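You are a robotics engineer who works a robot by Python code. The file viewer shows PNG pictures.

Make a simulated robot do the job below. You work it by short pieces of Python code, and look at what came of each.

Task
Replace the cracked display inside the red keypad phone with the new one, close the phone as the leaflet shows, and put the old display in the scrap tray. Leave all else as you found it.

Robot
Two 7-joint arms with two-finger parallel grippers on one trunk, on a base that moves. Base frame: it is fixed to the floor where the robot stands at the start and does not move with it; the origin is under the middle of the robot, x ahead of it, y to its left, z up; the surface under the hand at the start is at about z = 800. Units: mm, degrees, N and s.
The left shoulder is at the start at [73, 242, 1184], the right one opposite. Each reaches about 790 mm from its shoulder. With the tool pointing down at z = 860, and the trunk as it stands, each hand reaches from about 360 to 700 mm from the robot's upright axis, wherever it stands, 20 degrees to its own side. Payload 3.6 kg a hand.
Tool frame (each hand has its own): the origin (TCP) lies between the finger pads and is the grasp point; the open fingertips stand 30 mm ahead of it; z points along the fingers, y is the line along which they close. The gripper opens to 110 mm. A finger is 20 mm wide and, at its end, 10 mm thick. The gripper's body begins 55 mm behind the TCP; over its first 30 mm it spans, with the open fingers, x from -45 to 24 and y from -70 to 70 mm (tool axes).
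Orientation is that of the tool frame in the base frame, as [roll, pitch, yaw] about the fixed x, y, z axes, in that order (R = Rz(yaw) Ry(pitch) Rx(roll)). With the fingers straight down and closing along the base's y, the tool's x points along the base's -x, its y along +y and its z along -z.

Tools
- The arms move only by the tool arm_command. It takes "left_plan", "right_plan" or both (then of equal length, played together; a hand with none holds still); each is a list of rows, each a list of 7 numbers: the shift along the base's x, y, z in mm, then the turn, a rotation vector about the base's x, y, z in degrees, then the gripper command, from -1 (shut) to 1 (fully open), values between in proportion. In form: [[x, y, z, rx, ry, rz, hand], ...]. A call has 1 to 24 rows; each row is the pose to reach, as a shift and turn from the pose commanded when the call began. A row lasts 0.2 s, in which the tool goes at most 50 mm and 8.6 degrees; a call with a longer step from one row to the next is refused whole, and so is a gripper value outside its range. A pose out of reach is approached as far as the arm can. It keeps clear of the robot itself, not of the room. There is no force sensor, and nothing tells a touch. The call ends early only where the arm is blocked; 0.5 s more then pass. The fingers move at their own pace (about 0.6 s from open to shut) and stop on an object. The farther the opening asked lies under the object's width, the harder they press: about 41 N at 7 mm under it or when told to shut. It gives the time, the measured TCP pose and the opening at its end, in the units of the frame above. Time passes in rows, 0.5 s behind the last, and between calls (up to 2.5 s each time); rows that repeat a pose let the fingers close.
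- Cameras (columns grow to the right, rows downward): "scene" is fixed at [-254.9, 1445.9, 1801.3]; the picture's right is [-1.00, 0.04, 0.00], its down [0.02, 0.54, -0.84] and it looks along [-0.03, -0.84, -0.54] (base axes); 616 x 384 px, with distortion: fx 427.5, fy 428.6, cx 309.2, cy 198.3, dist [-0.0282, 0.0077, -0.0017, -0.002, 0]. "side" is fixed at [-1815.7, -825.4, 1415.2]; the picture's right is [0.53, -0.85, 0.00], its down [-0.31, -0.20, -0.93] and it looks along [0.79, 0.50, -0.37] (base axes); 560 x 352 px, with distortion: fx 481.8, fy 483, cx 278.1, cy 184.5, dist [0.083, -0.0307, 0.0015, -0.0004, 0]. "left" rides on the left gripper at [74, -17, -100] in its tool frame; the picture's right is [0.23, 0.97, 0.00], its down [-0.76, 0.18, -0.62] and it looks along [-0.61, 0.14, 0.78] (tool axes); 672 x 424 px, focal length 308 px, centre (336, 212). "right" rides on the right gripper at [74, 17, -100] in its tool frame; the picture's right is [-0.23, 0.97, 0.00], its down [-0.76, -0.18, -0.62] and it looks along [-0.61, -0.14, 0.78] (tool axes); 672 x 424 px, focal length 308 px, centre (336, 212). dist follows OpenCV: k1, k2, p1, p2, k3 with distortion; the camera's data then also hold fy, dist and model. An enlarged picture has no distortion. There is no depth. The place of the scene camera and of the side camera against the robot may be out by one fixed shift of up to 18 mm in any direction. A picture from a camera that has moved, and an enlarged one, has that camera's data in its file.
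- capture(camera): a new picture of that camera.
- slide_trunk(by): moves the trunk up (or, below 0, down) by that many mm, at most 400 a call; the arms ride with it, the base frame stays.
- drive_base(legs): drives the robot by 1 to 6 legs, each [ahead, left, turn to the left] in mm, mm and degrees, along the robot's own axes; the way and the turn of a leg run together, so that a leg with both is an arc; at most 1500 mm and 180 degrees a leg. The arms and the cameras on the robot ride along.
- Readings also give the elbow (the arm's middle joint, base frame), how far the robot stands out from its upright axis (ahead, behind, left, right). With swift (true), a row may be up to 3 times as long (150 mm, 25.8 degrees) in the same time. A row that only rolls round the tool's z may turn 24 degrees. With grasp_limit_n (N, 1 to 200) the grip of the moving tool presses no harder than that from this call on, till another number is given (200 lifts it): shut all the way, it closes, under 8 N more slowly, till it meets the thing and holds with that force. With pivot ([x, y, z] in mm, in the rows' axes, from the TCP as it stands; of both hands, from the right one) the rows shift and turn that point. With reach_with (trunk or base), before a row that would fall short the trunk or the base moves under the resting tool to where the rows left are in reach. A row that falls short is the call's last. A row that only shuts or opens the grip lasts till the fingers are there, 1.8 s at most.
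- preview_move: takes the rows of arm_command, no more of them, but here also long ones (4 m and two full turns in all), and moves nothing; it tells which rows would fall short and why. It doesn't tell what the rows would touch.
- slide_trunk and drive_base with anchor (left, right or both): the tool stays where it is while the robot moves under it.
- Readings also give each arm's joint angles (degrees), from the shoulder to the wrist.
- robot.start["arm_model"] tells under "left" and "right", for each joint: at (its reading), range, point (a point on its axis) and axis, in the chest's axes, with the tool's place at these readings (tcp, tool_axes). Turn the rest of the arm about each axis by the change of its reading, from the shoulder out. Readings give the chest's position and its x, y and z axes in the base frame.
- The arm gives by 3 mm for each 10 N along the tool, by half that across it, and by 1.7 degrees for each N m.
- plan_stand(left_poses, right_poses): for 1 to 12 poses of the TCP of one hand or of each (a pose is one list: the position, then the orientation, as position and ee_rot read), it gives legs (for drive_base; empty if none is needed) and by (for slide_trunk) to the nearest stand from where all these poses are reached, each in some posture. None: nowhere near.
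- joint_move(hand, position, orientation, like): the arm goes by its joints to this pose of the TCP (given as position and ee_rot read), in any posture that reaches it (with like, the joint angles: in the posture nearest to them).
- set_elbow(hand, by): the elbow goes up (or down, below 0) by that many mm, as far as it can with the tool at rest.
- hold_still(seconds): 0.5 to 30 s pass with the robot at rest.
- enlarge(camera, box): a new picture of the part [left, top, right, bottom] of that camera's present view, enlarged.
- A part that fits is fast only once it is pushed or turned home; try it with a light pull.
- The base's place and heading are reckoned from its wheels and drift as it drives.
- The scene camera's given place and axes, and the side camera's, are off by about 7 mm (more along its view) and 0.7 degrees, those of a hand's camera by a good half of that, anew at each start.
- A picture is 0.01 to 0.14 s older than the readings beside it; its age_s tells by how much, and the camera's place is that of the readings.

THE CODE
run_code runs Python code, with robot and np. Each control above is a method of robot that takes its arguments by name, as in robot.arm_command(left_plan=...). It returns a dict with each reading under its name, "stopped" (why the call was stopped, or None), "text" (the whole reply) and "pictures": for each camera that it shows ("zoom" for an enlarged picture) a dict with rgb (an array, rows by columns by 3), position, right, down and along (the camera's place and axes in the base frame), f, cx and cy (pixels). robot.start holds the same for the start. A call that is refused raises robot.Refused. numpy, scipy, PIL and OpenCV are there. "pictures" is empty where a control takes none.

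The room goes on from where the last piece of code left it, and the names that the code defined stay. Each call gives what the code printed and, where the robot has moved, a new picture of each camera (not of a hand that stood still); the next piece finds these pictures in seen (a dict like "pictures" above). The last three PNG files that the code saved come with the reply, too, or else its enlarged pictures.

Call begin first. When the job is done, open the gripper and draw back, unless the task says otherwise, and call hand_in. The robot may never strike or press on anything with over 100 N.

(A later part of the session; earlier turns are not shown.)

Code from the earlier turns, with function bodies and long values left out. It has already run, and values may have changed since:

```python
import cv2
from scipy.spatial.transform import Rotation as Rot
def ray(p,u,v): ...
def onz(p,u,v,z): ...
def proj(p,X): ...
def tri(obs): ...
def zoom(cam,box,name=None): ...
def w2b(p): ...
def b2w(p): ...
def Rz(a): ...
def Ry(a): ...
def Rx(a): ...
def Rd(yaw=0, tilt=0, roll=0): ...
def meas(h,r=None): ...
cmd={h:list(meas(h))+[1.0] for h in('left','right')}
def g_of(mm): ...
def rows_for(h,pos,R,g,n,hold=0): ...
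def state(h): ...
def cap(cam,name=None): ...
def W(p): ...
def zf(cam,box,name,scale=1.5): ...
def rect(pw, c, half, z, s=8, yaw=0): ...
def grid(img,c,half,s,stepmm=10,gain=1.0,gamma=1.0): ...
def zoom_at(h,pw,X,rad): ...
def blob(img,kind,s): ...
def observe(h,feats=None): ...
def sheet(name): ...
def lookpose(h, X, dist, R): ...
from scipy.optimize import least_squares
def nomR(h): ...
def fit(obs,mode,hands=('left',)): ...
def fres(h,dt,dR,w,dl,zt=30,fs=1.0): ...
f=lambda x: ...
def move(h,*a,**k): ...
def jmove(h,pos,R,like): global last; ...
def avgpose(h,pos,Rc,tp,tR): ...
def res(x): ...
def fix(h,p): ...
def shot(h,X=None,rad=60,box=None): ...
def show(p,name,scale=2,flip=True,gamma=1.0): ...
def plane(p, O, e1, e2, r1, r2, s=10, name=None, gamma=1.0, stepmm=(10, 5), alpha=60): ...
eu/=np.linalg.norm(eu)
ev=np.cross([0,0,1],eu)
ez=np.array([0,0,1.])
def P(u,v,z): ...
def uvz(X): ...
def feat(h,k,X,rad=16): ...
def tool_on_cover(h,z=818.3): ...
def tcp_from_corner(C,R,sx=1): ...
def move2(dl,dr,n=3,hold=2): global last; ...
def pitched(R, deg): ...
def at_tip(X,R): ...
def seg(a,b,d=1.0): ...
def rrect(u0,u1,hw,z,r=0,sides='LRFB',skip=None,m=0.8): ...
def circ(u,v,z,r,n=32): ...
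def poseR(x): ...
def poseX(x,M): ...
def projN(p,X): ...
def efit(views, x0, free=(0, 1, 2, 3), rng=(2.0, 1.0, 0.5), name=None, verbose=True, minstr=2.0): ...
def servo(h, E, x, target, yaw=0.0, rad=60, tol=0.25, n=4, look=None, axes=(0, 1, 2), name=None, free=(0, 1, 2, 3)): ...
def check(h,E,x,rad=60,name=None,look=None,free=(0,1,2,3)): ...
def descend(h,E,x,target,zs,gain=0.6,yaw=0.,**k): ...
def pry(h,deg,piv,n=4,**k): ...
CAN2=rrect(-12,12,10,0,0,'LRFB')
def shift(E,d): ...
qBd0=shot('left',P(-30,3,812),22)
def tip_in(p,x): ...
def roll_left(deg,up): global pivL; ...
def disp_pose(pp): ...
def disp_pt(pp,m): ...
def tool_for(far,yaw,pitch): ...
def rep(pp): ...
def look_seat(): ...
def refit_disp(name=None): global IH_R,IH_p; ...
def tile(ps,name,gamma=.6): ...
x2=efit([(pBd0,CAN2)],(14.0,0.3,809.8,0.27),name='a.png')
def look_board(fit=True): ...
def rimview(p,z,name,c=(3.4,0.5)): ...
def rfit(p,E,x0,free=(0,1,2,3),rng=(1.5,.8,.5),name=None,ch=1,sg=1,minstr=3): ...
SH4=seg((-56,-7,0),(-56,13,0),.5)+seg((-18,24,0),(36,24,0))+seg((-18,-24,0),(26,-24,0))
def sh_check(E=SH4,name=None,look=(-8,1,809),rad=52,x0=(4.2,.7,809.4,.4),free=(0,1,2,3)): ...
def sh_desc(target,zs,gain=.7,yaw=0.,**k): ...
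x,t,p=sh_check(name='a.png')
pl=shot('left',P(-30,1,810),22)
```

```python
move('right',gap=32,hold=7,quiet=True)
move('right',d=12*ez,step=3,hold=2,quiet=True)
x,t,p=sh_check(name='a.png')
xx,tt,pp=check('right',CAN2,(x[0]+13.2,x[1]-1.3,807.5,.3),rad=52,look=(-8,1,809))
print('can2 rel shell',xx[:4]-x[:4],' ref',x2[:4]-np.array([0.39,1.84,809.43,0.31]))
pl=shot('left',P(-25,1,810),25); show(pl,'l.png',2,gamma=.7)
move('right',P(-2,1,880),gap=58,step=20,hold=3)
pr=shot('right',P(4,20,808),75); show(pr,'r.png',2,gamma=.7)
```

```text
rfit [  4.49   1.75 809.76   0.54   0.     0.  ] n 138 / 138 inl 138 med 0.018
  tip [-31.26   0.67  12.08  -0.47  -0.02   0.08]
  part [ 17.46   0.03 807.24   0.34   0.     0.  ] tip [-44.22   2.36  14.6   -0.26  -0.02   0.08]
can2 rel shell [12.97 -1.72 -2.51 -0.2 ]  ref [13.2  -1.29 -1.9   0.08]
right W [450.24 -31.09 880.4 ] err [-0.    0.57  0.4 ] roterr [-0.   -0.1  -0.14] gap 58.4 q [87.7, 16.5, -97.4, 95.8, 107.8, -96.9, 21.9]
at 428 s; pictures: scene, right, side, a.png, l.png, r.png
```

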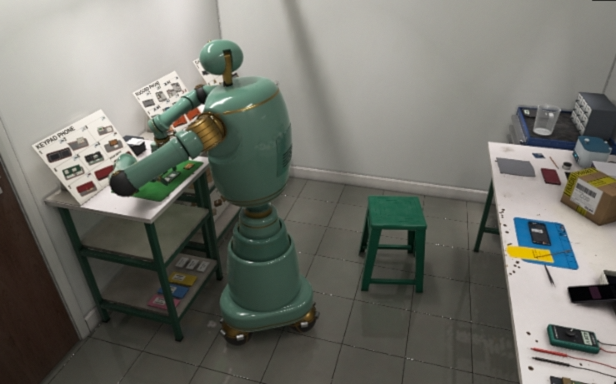

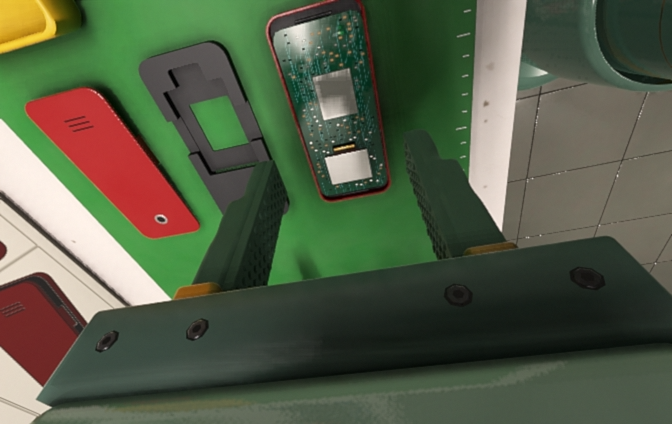

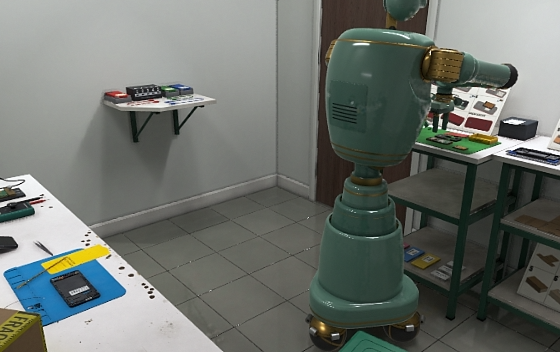

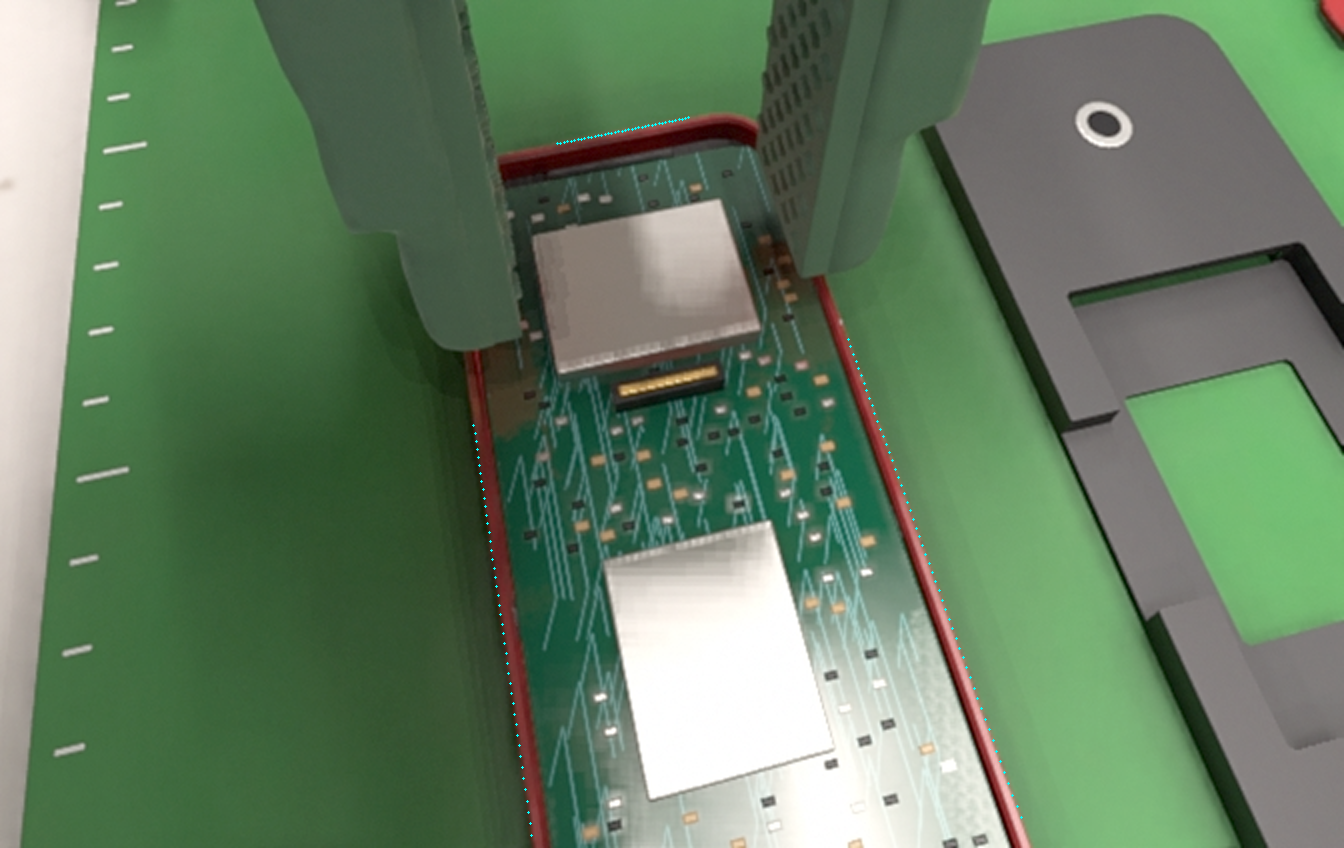

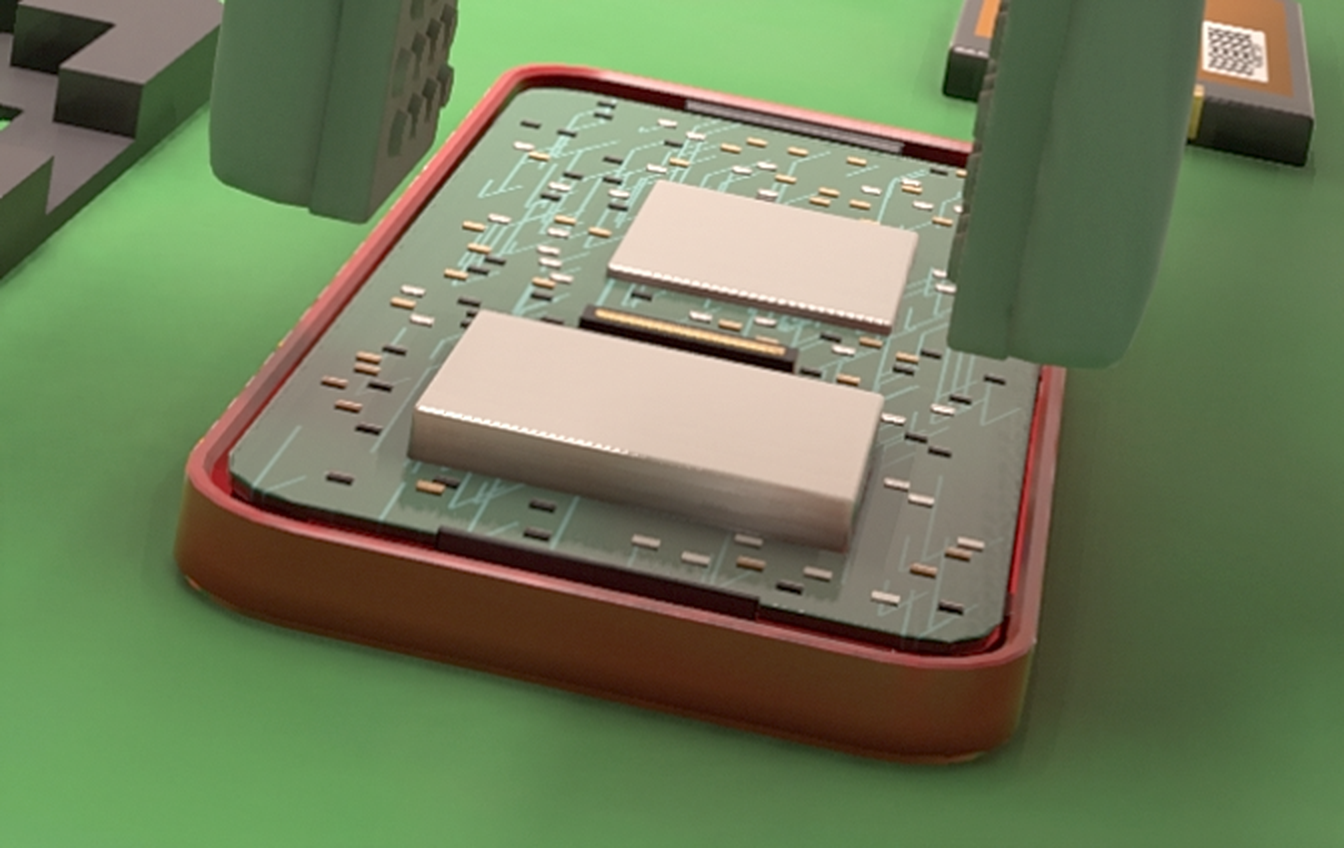

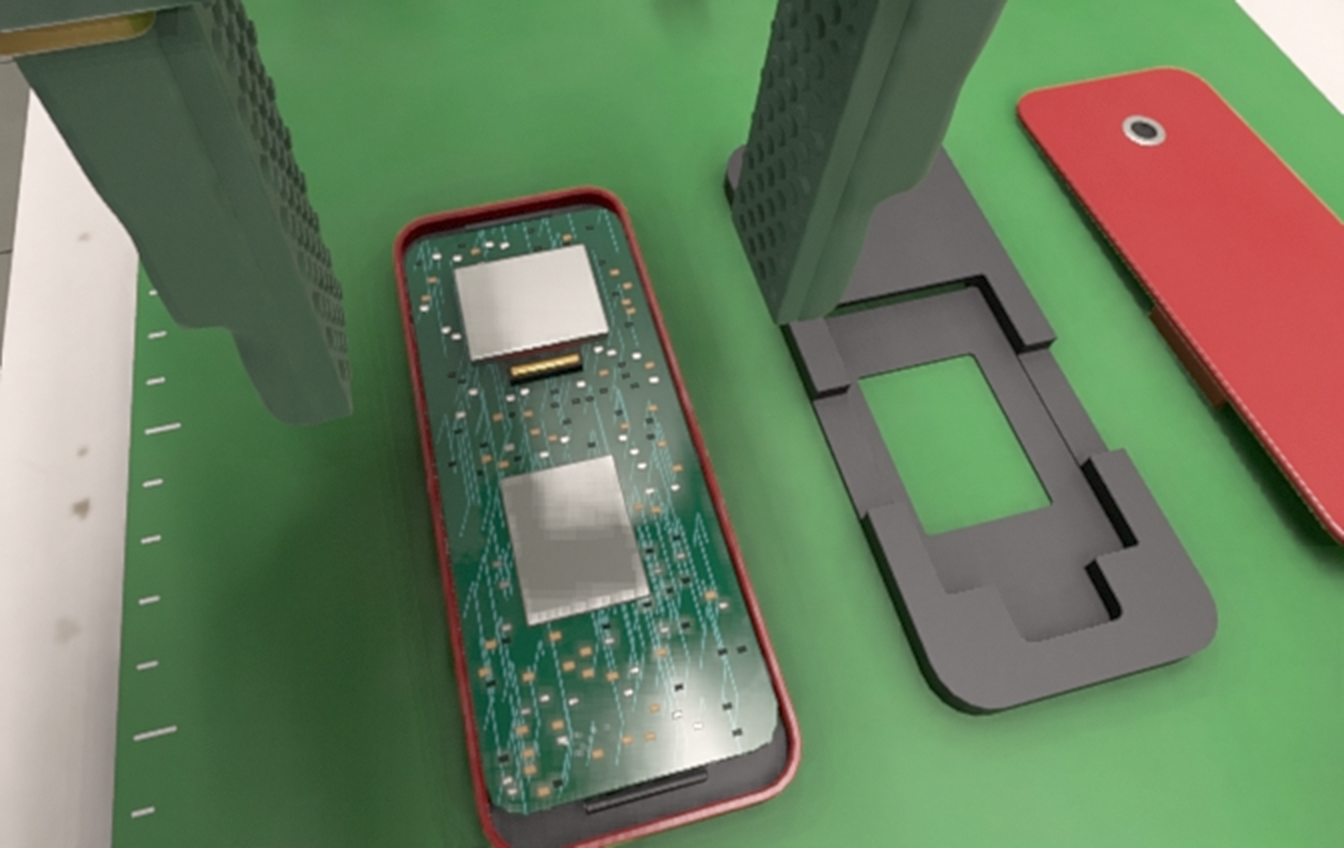

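```python
SHF=seg((-56,-14,0),(-56,14,0),.7)+seg((56,-14,0),(56,14,0),.7)+seg((-46,24,0),(46,24,0))+seg((-46,-24,0),(46,-24,0))
move('right',P(8,1,880),hold=3,quiet=True)
pS=shot('right',P(6,1,809),72)
xF=rfit(pS,SHF,(4.3,1.3,809.3,.45),name='a.png'); 
xP=rfit(pS,SH4,(4.3,1.3,809.3,.45))
move('right',P(-4.8,1.3,844),step=12,hold=3)
pS2=shot('right',P(-5,1,809),60); pW=shot('right')
SH5=seg((-56,-12,0),(-56,14,0),.5)+seg((5,24,0),(46,24,0))+seg((5,-24,0),(44,-24,0))
xS=rfit(pS2,SH5,(4.3,1.3,809.3,.45),name='b.png'); print(tip_in(pS2,xS))
plane(pW,P(0,0,803),eu,ev,(-110,90),(-100,190),s=3.5,name='c.png',gamma=.7,stepmm=(20,20),alpha=25)
```

```text
rfit [  4.29   1.76 809.39   0.42   0.     0.  ] n 264 / 264 inl 264 med 0.035
rfit [  4.53   1.74 809.63   0.35   0.     0.  ] n 138 / 138 inl 138 med 0.031
right W [450.79 -29.86 843.6 ] err [ 0.15 -0.99 -0.4 ] roterr [-0.   -0.1  -0.04] gap 58.4 q [83.3, 15.1, -98.3, 92.0, 102.7, -94.0, 19.2]
rfit [  3.67   0.72 809.34   0.44   0.     0.  ] n 127 / 132 inl 127 med 0.028
[-8.09  1.01  4.29 -0.42 -0.02  0.07]
at 430 s; pictures: scene, right, side, a.png, b.png, c.png
```

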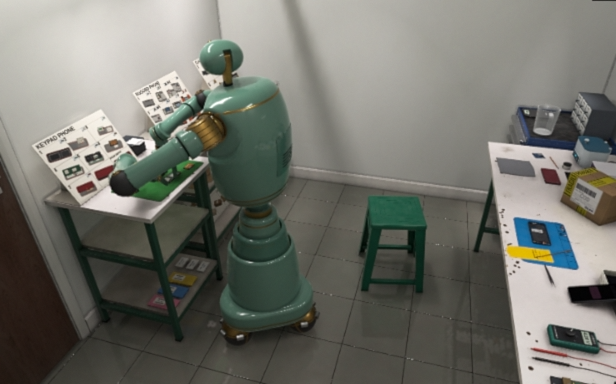

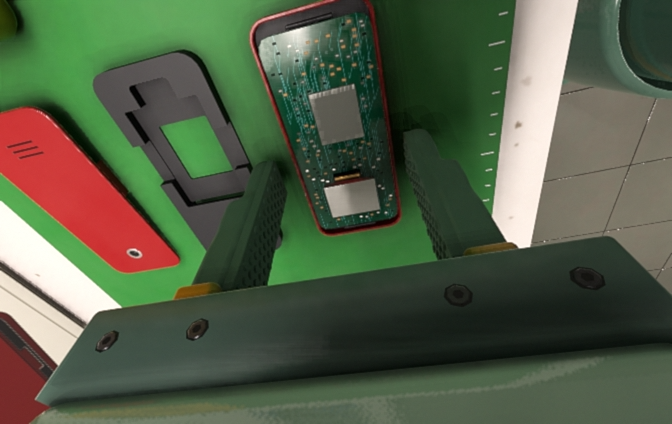

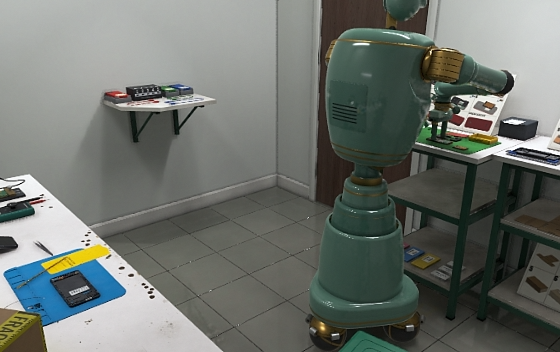

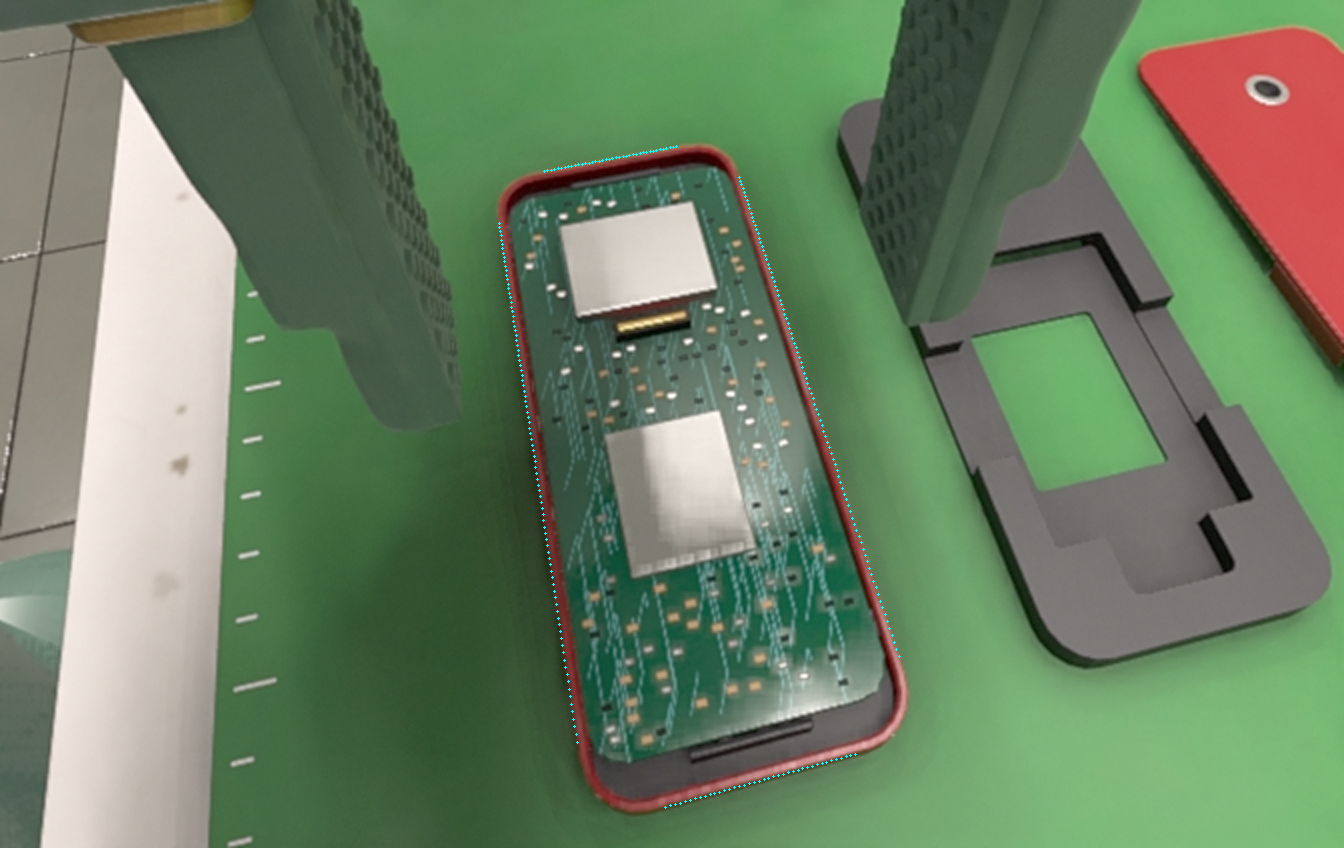

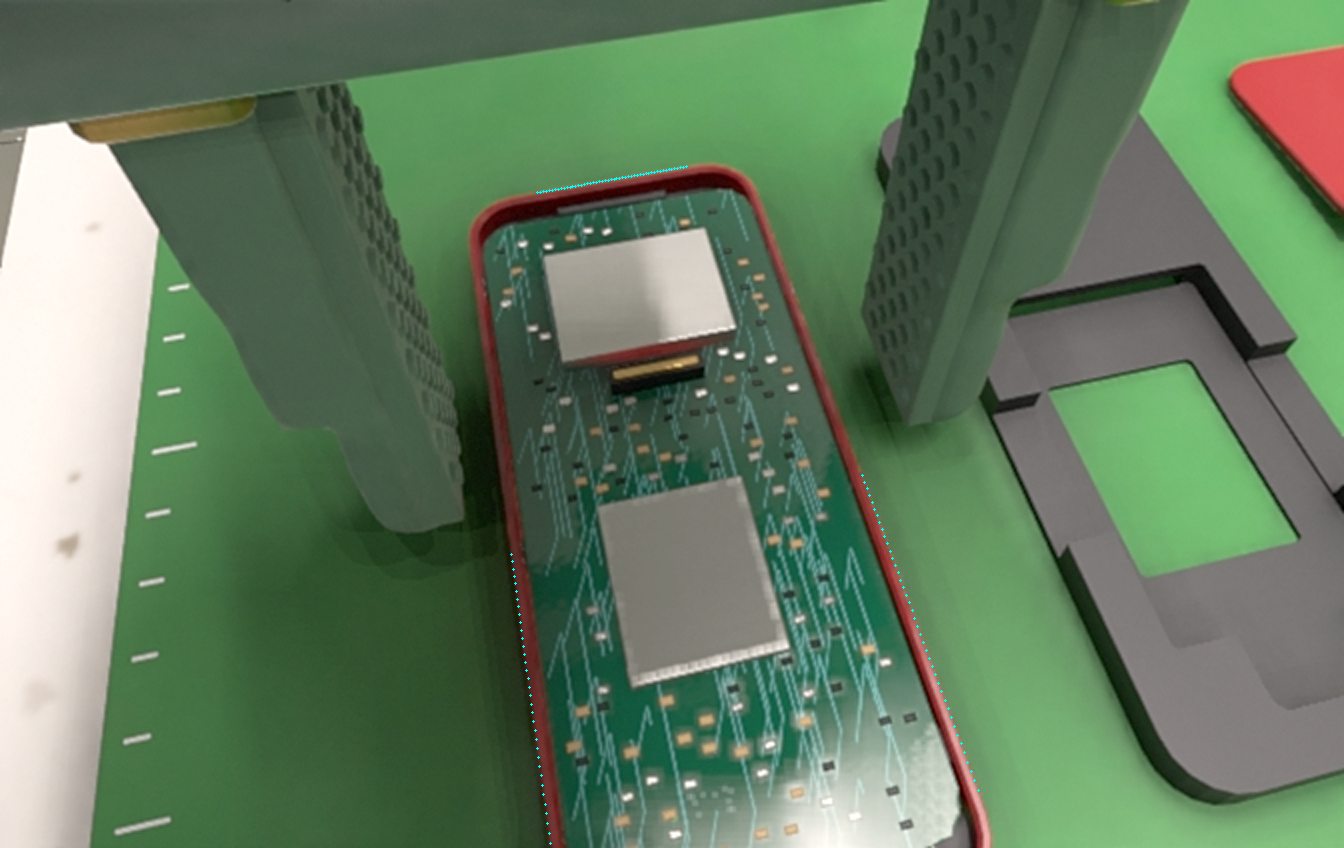

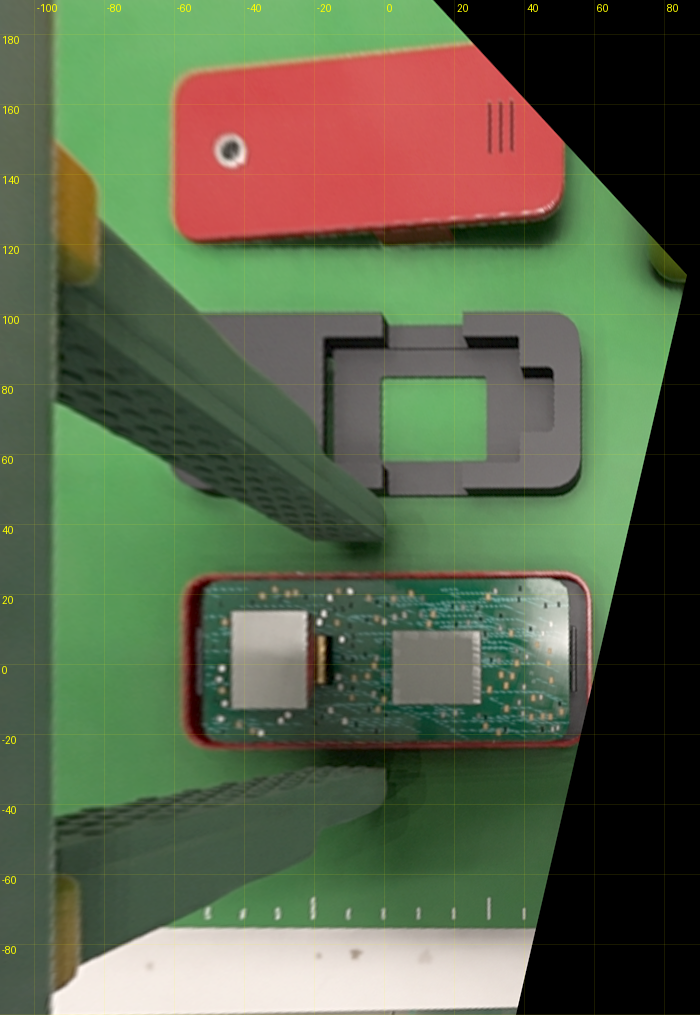

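```python
SH6=seg((-56,-14,0),(-56,14,0),.6)+seg((56,2,0),(56,14,0),.4)+seg((-46,24,0),(46,24,0))+seg((-46,-24,0),(44,-24,0))
pS3=shot('right',P(12,1,809),70)
xS=rfit(pS3,SH6,(3.7,.7,809.3,.45),name='b.png'); print(tip_in(pS3,xS))
def patch(p,L,h=6,s=8):
    im=plane(p,P(0,0,L[2]),eu,ev,(L[0]-h,L[0]+h),(L[1]-h,L[1]+h),s=s,stepmm=None)
    g=np.array(im).astype(np.float32)[...,1]
    return cv2.GaussianBlur(g,(0,0),1.5)
def lm_make(groups,h='right'):
    out=[]
    for c,rad,Ls in groups:
        p=shot(h,P(*c),rad); out.append((c,rad,[(np.array(L,float),patch(p,L)) for L in Ls]))
    return out
def lm_fix(LM,ps,h='right',verbose=True):
    obs=[]
    for c,rad,items in LM:
        p=shot(h,P(*c),rad)
        for L,T in items:
            S=patch(p,L,h=9); r=cv2.matchTemplate(S,T,cv2.TM_CCOEFF_NORMED); _,mx,_,(i,j)=cv2.minMaxLoc(r)
            if mx<.8 or not(0<i<r.shape[1]-1 and 0<j<r.shape[0]-1): continue
            di=.5*(r[j,i-1]-r[j,i+1])/(r[j,i-1]-2*r[j,i]+r[j,i+1]); dj=.5*(r[j-1,i]-r[j+1,i])/(r[j-1,i]-2*r[j,i]+r[j+1,i])
            d=np.array([(i+di-24)/8,-(j+dj-24)/8,0]); X=P(*(L+d)); ray=X-p['position']; obs.append((P(*L),ray/np.linalg.norm(ray)))
    C=p['position']
    def res(y):
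        Q=Rot.from_rotvec(y[3:],degrees=True).as_matrix(); o=[]
        for X,ray in obs: o+=list(np.cross(X-(C+y[:3]),Q@ray))
        return np.array(o+list(y[3:]*.15)+list(y[:3]*.02))
    s=least_squares(res,np.zeros(6),loss='soft_l1',f_scale=.1); y=s.x; Q=Rot.from_rotvec(y[3:],degrees=True).as_matrix()
    if verbose: print('  lm n',len(obs),'corr',y,'rms',round(float(np.sqrt(np.mean(s.fun[:-6]**2))),3))
    out=[]
    for q in ps:
        q=dict(q)
        for k in('right','down','along','tR'): q[k]=Q@q[k]
        for k in('position','tp'): q[k]=C+y[:3]+Q@(q[k]-C)
        out.append(q)
    return out
ticks=[(u,-71,803) for u in(-40.5,-30.5,-20.5,-10.5,-.5,9.5,19.5,29.5)]
pc=shot('right',P(-5,143,808),60)
plane(pc,P(0,0,808),eu,ev,(-70,60),(110,176),s=8,name='c.png',gamma=.7,stepmm=(10,10),alpha=25)
pt=shot('right',P(-5,-71,803),48)
plane(pt,P(0,0,803),eu,ev,(-60,50),(-85,-55),s=8,name='a.png',gamma=.7,stepmm=(10,10),alpha=25)
```

```text
rfit [  3.65   0.77 809.32   0.4    0.     0.  ] n 258 / 258 inl 245 med 0.036
[-8.08  0.96  4.31 -0.38 -0.02  0.07]
at 430 s; pictures: b.png, c.png, a.png
```

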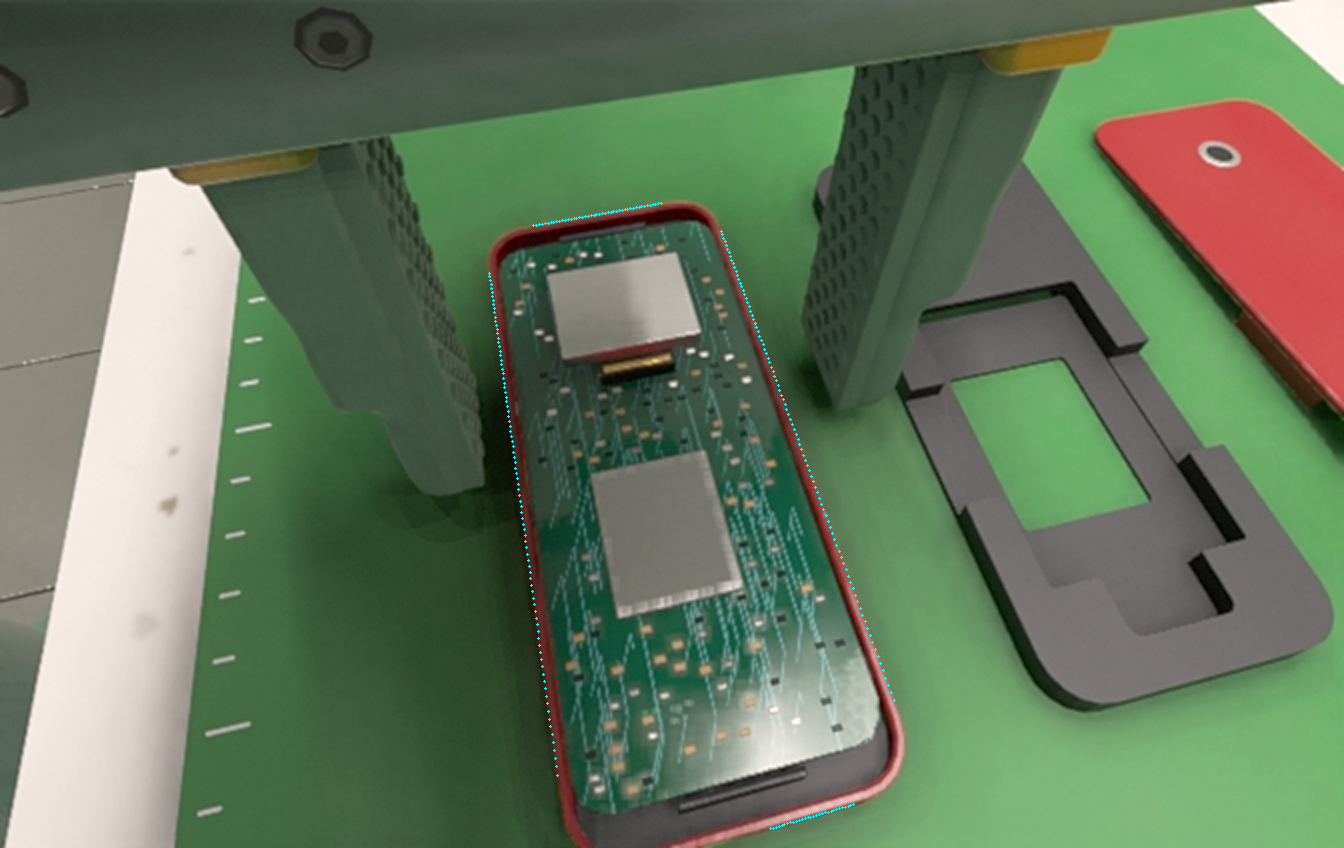

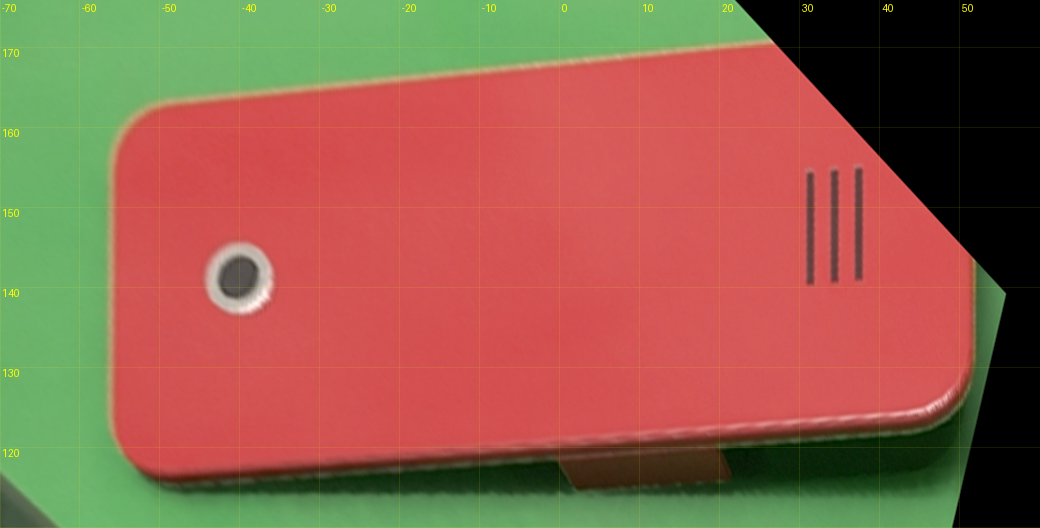

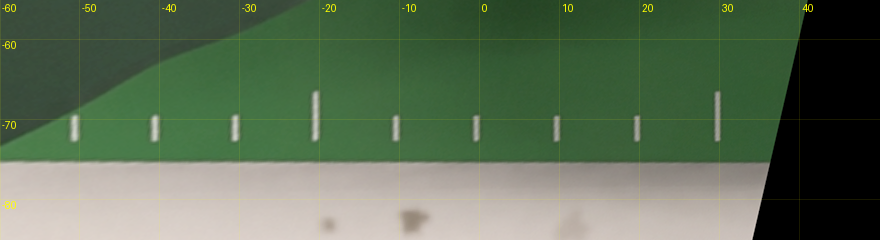

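```python
ticks=[(u,-71,803) for u in(-30.5,-20.5,-10.5,-.5,9.5,19.5,28)]
LM=lm_make([((-5,-71,803),48,ticks),((-5,143,808),60,[(-41.2,142.9,806.5),(35.7,137,812.5),(-55,121.5,805.5),(-55,163,805.5)])])
XSH=xS.copy()
q,=lm_fix(LM,[pS3]); print(rfit(q,SH6,xS))
move('right',d=12*ez,quiet=True)
move('right',P(-8.5,72,858),hold=3,step=25)
FRF=seg((-56,-14,0),(-56,14,0),.6)+seg((56,0,0),(56,14,0),.4)+seg((-46,24,0),(-22,24,0))+seg((-46,-24,0),(-30,-24,0))+seg((26,24,0),(46,24,0),.6)+seg((26,-24,0),(44,-24,0),.6)
p=shot('right',P(8,72,810),70)
xf=efit([(p,FRF)],(0,72,810,0),name='a.png'); print(tip_in(p,xf))
xf2=rfit(p,FRF,xf); print(tip_in(p,xf2))
```

```text
lm n 11 corr [ 0. -0. -0.  0. -0. -0.] rms 0.001
rfit [  3.65   0.77 809.32   0.41   0.     0.  ] n 258 / 258 inl 247 med 0.038
[  3.65   0.77 809.32   0.41   0.     0.  ]
right W [521.35 -28.59 858.5 ] err [-0.08 -0.97  0.5 ] roterr [-0.    0.   -0.04] gap 58.4 q [84.3, 10.2, -94.1, 74.0, 107.1, -95.7, 5.8]
fit [  0.57  72.33 810.15   0.12   0.     0.  ] n 184 / 184 inl 181 med 0.041
[-7.82 -0.19 18.46 -0.11 -0.03  0.05]
rfit [  0.7   72.31 810.22   0.13   0.     0.  ] n 184 / 184 inl 184 med 0.045
[-7.95 -0.18 18.38 -0.12 -0.03  0.05]
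at 432 s; pictures: scene, right, side, a.png
```

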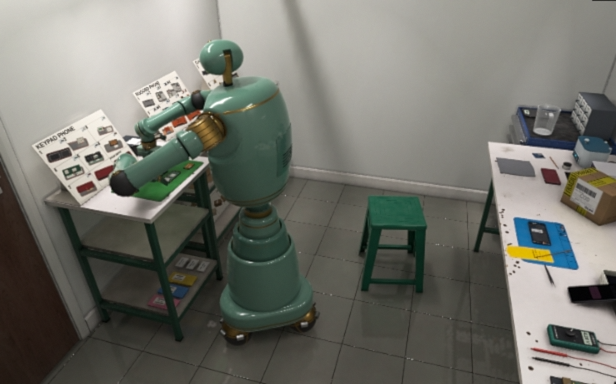

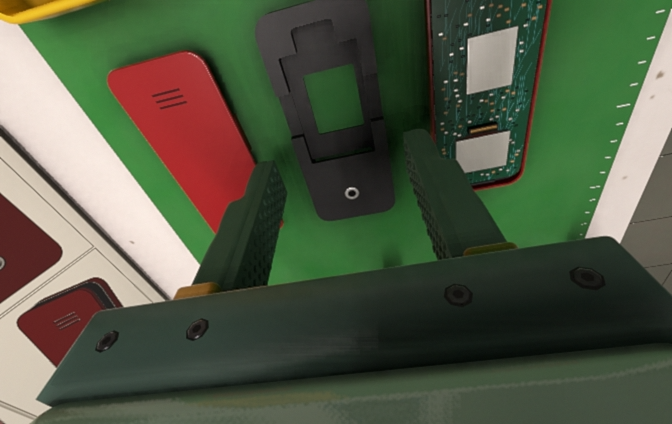

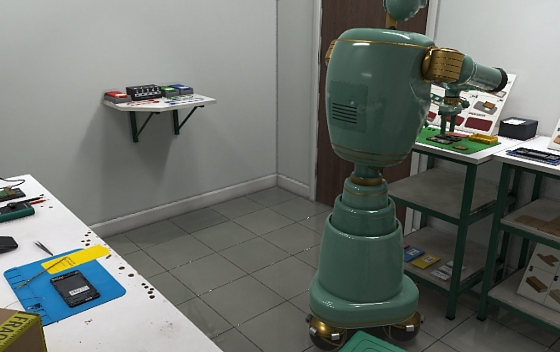

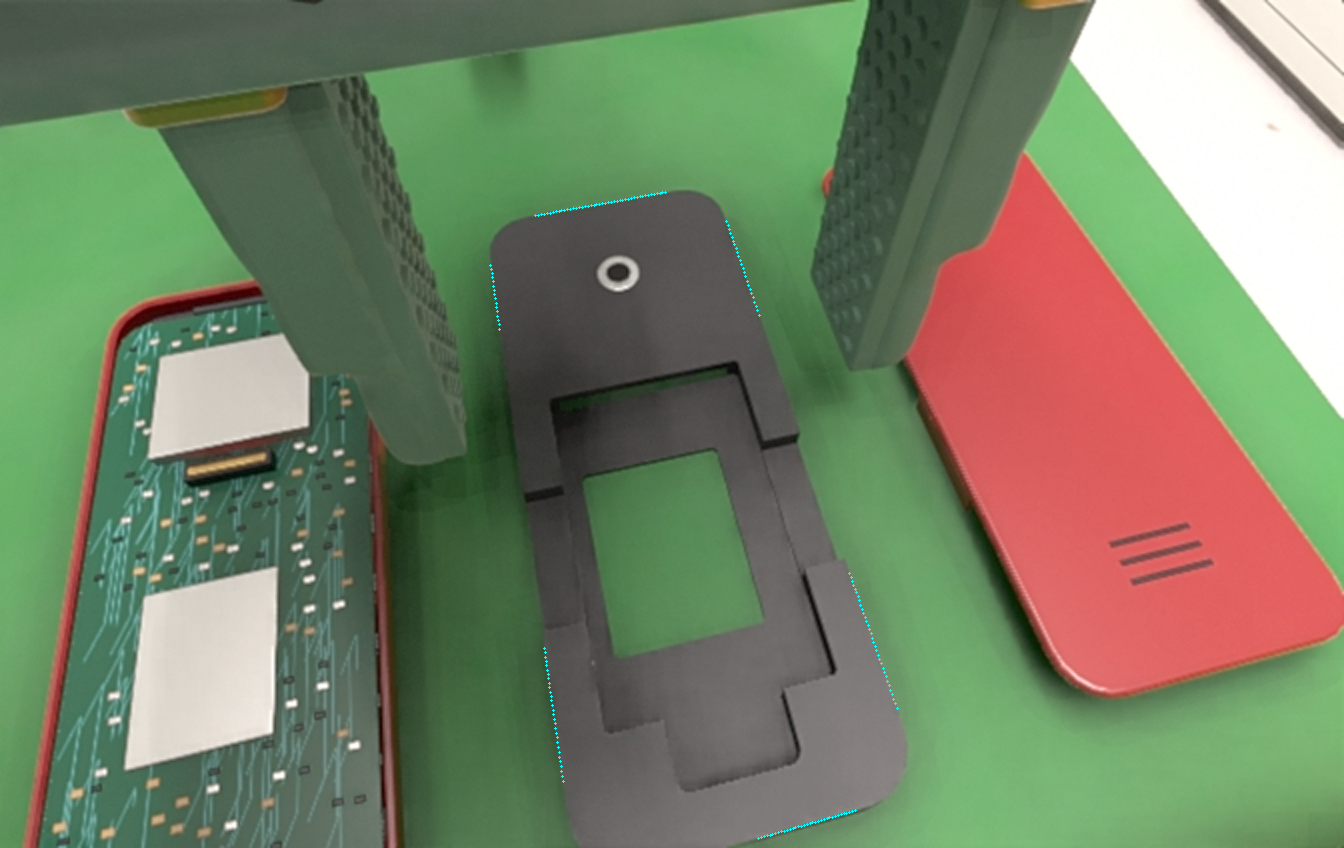

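```python
xx,t,p=descend('right',FRF,xf,(-8.5,0),[6,-2,-4.8],rad=70,look=(8,72,810))
move('right',gap=0,hold=8,grasp_limit_n=25)
xx,t,p=check('right',FRF,xf,rad=70,look=(8,72,810),name='a.png')
pl=shot('left',P(-20,72,808),28); show(pl,'l.png',2,gamma=.7)
```

```text
part [  0.56  72.33 810.14   0.13   0.     0.  ] tip [-7.81 -0.19 18.47 -0.12 -0.03  0.05]
  part [  0.49  71.81 809.95   0.13   0.     0.  ] tip [-9.55  0.17  6.22 -0.14 -0.05  0.02]
  part [  0.66  71.35 809.89   0.19   0.     0.  ] tip [-8.46  0.56 -2.44 -0.12 -0.07  0.05]
  part [ -0.92  72.95 810.04   0.12   0.     0.  ] tip [-7.99 -0.23 -5.06 -0.14 -0.05  0.04]
right W [521.05 -27.01 835.1 ] err [-0.06  0.8   0.15] roterr [-0.   -0.    0.03] gap 47.1 q [81.7, 9.3, -94.3, 71.5, 104.2, -93.5, 3.3]
  part [ -0.4   71.62 810.79   0.44   0.     0.  ] tip [-8.32 -0.07 -5.66 -0.05 -0.07 -0.03]
at 440 s; pictures: scene, right, side, a.png, l.png
```

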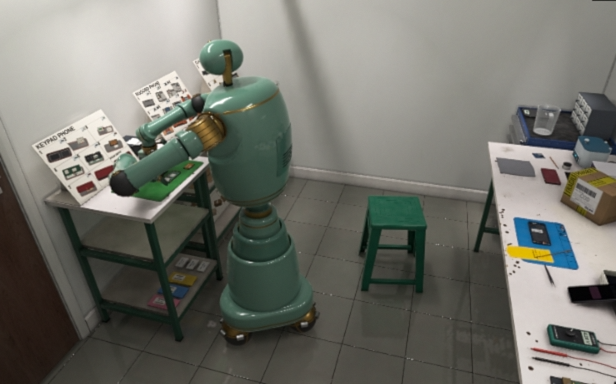

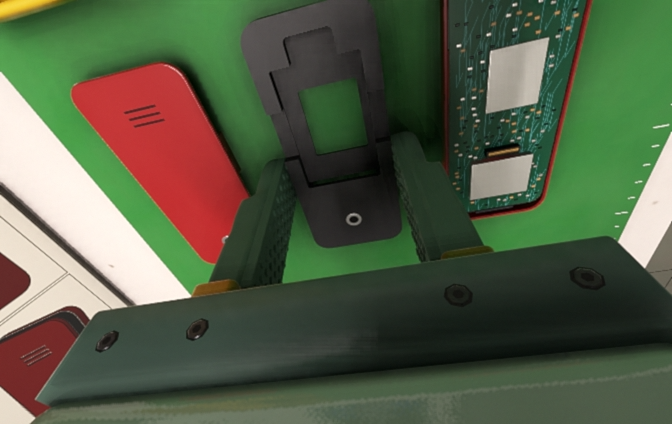

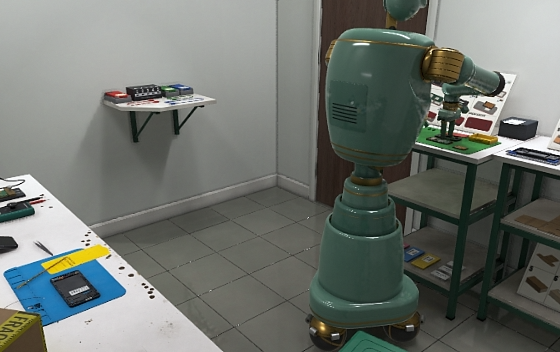

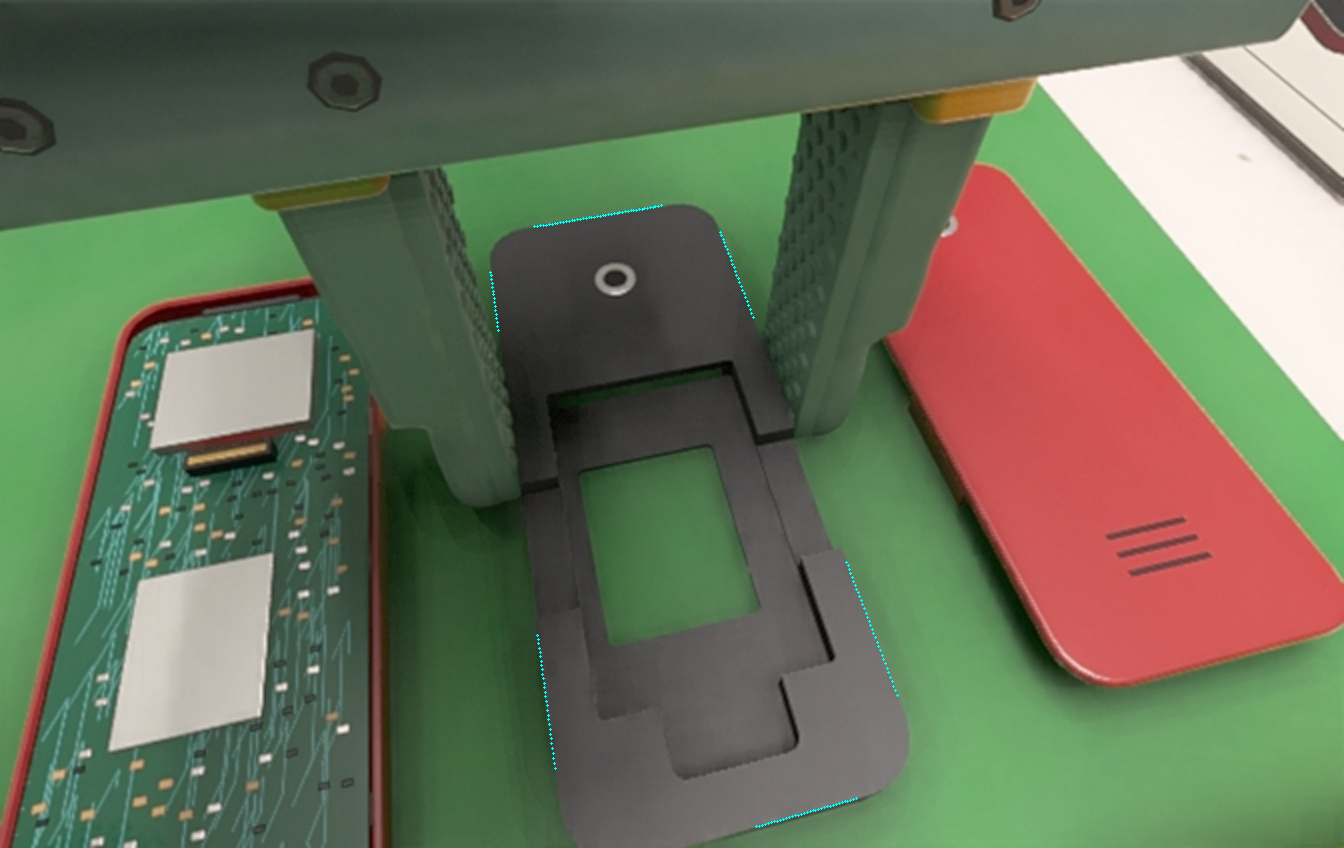

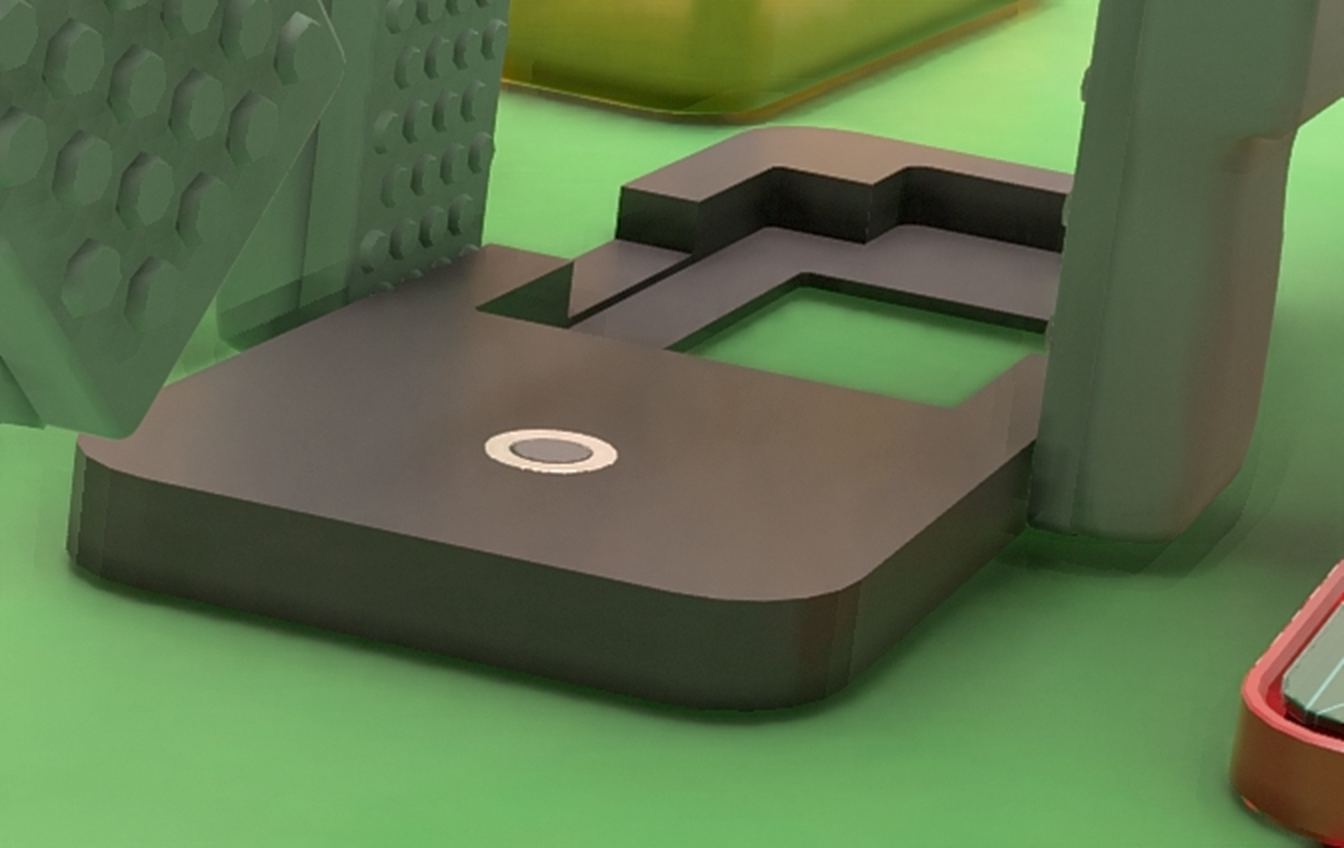

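```python
move('right',d=4*ez,step=1.5,quiet=True); move('right',d=20*ez,step=8,quiet=True)
move('right',P(3.9-8.3,1.2,859),R=Rz(0.3)@cmd['right'][1],step=20,quiet=True)
move('right',P(3.9-8.3,1.2,847),step=4,hold=3)
def fr_check(E=FRF,name='a.png',tip0=(-8.32,-0.07,-5.66),free=(0,1,2,3),LMs=None,ref=None):
    p=shot('right',P(12,1,815),70); p,=lm_fix(LM if LMs is None else LMs,[p])
    tip=uvz(p['tp']+30*p['tR'][:,2]); x0=(*(tip-np.array(tip0)),0.4)
    x=rfit(p,E,x0,name=name,rng=(1.2,.7,.4),free=free); t=tip_in(p,x)
    rel=x[:4]-(XSH if ref is None else ref)[:4]; print('  tip in part',t,' REL to shell',rel)
    return x,rel,p
x,rel,p=fr_check()
pl=shot('left',P(-42,1,813),22); show(pl,'l.png',2,gamma=.6)
```

```text
right W [450.41 -29.35 846.7 ] err [-0.12 -0.08 -0.3 ] roterr [-0.   -0.   -0.27] gap 47.1 q [83.3, 15.3, -97.7, 92.4, 103.1, -94.8, 19.1]
  lm n 11 corr [-0.33  0.39  0.04 -0.01  0.    0.08] rms 0.006
rfit [  4.06   1.08 822.3    0.58   0.     0.  ] n 154 / 184 inl 149 med 0.04
  tip in part [-8.34 -0.09 -5.55 -0.14 -0.05  0.  ]  REL to shell [ 0.41  0.31 12.98  0.18]
at 444 s; pictures: scene, right, side, a.png, l.png
```

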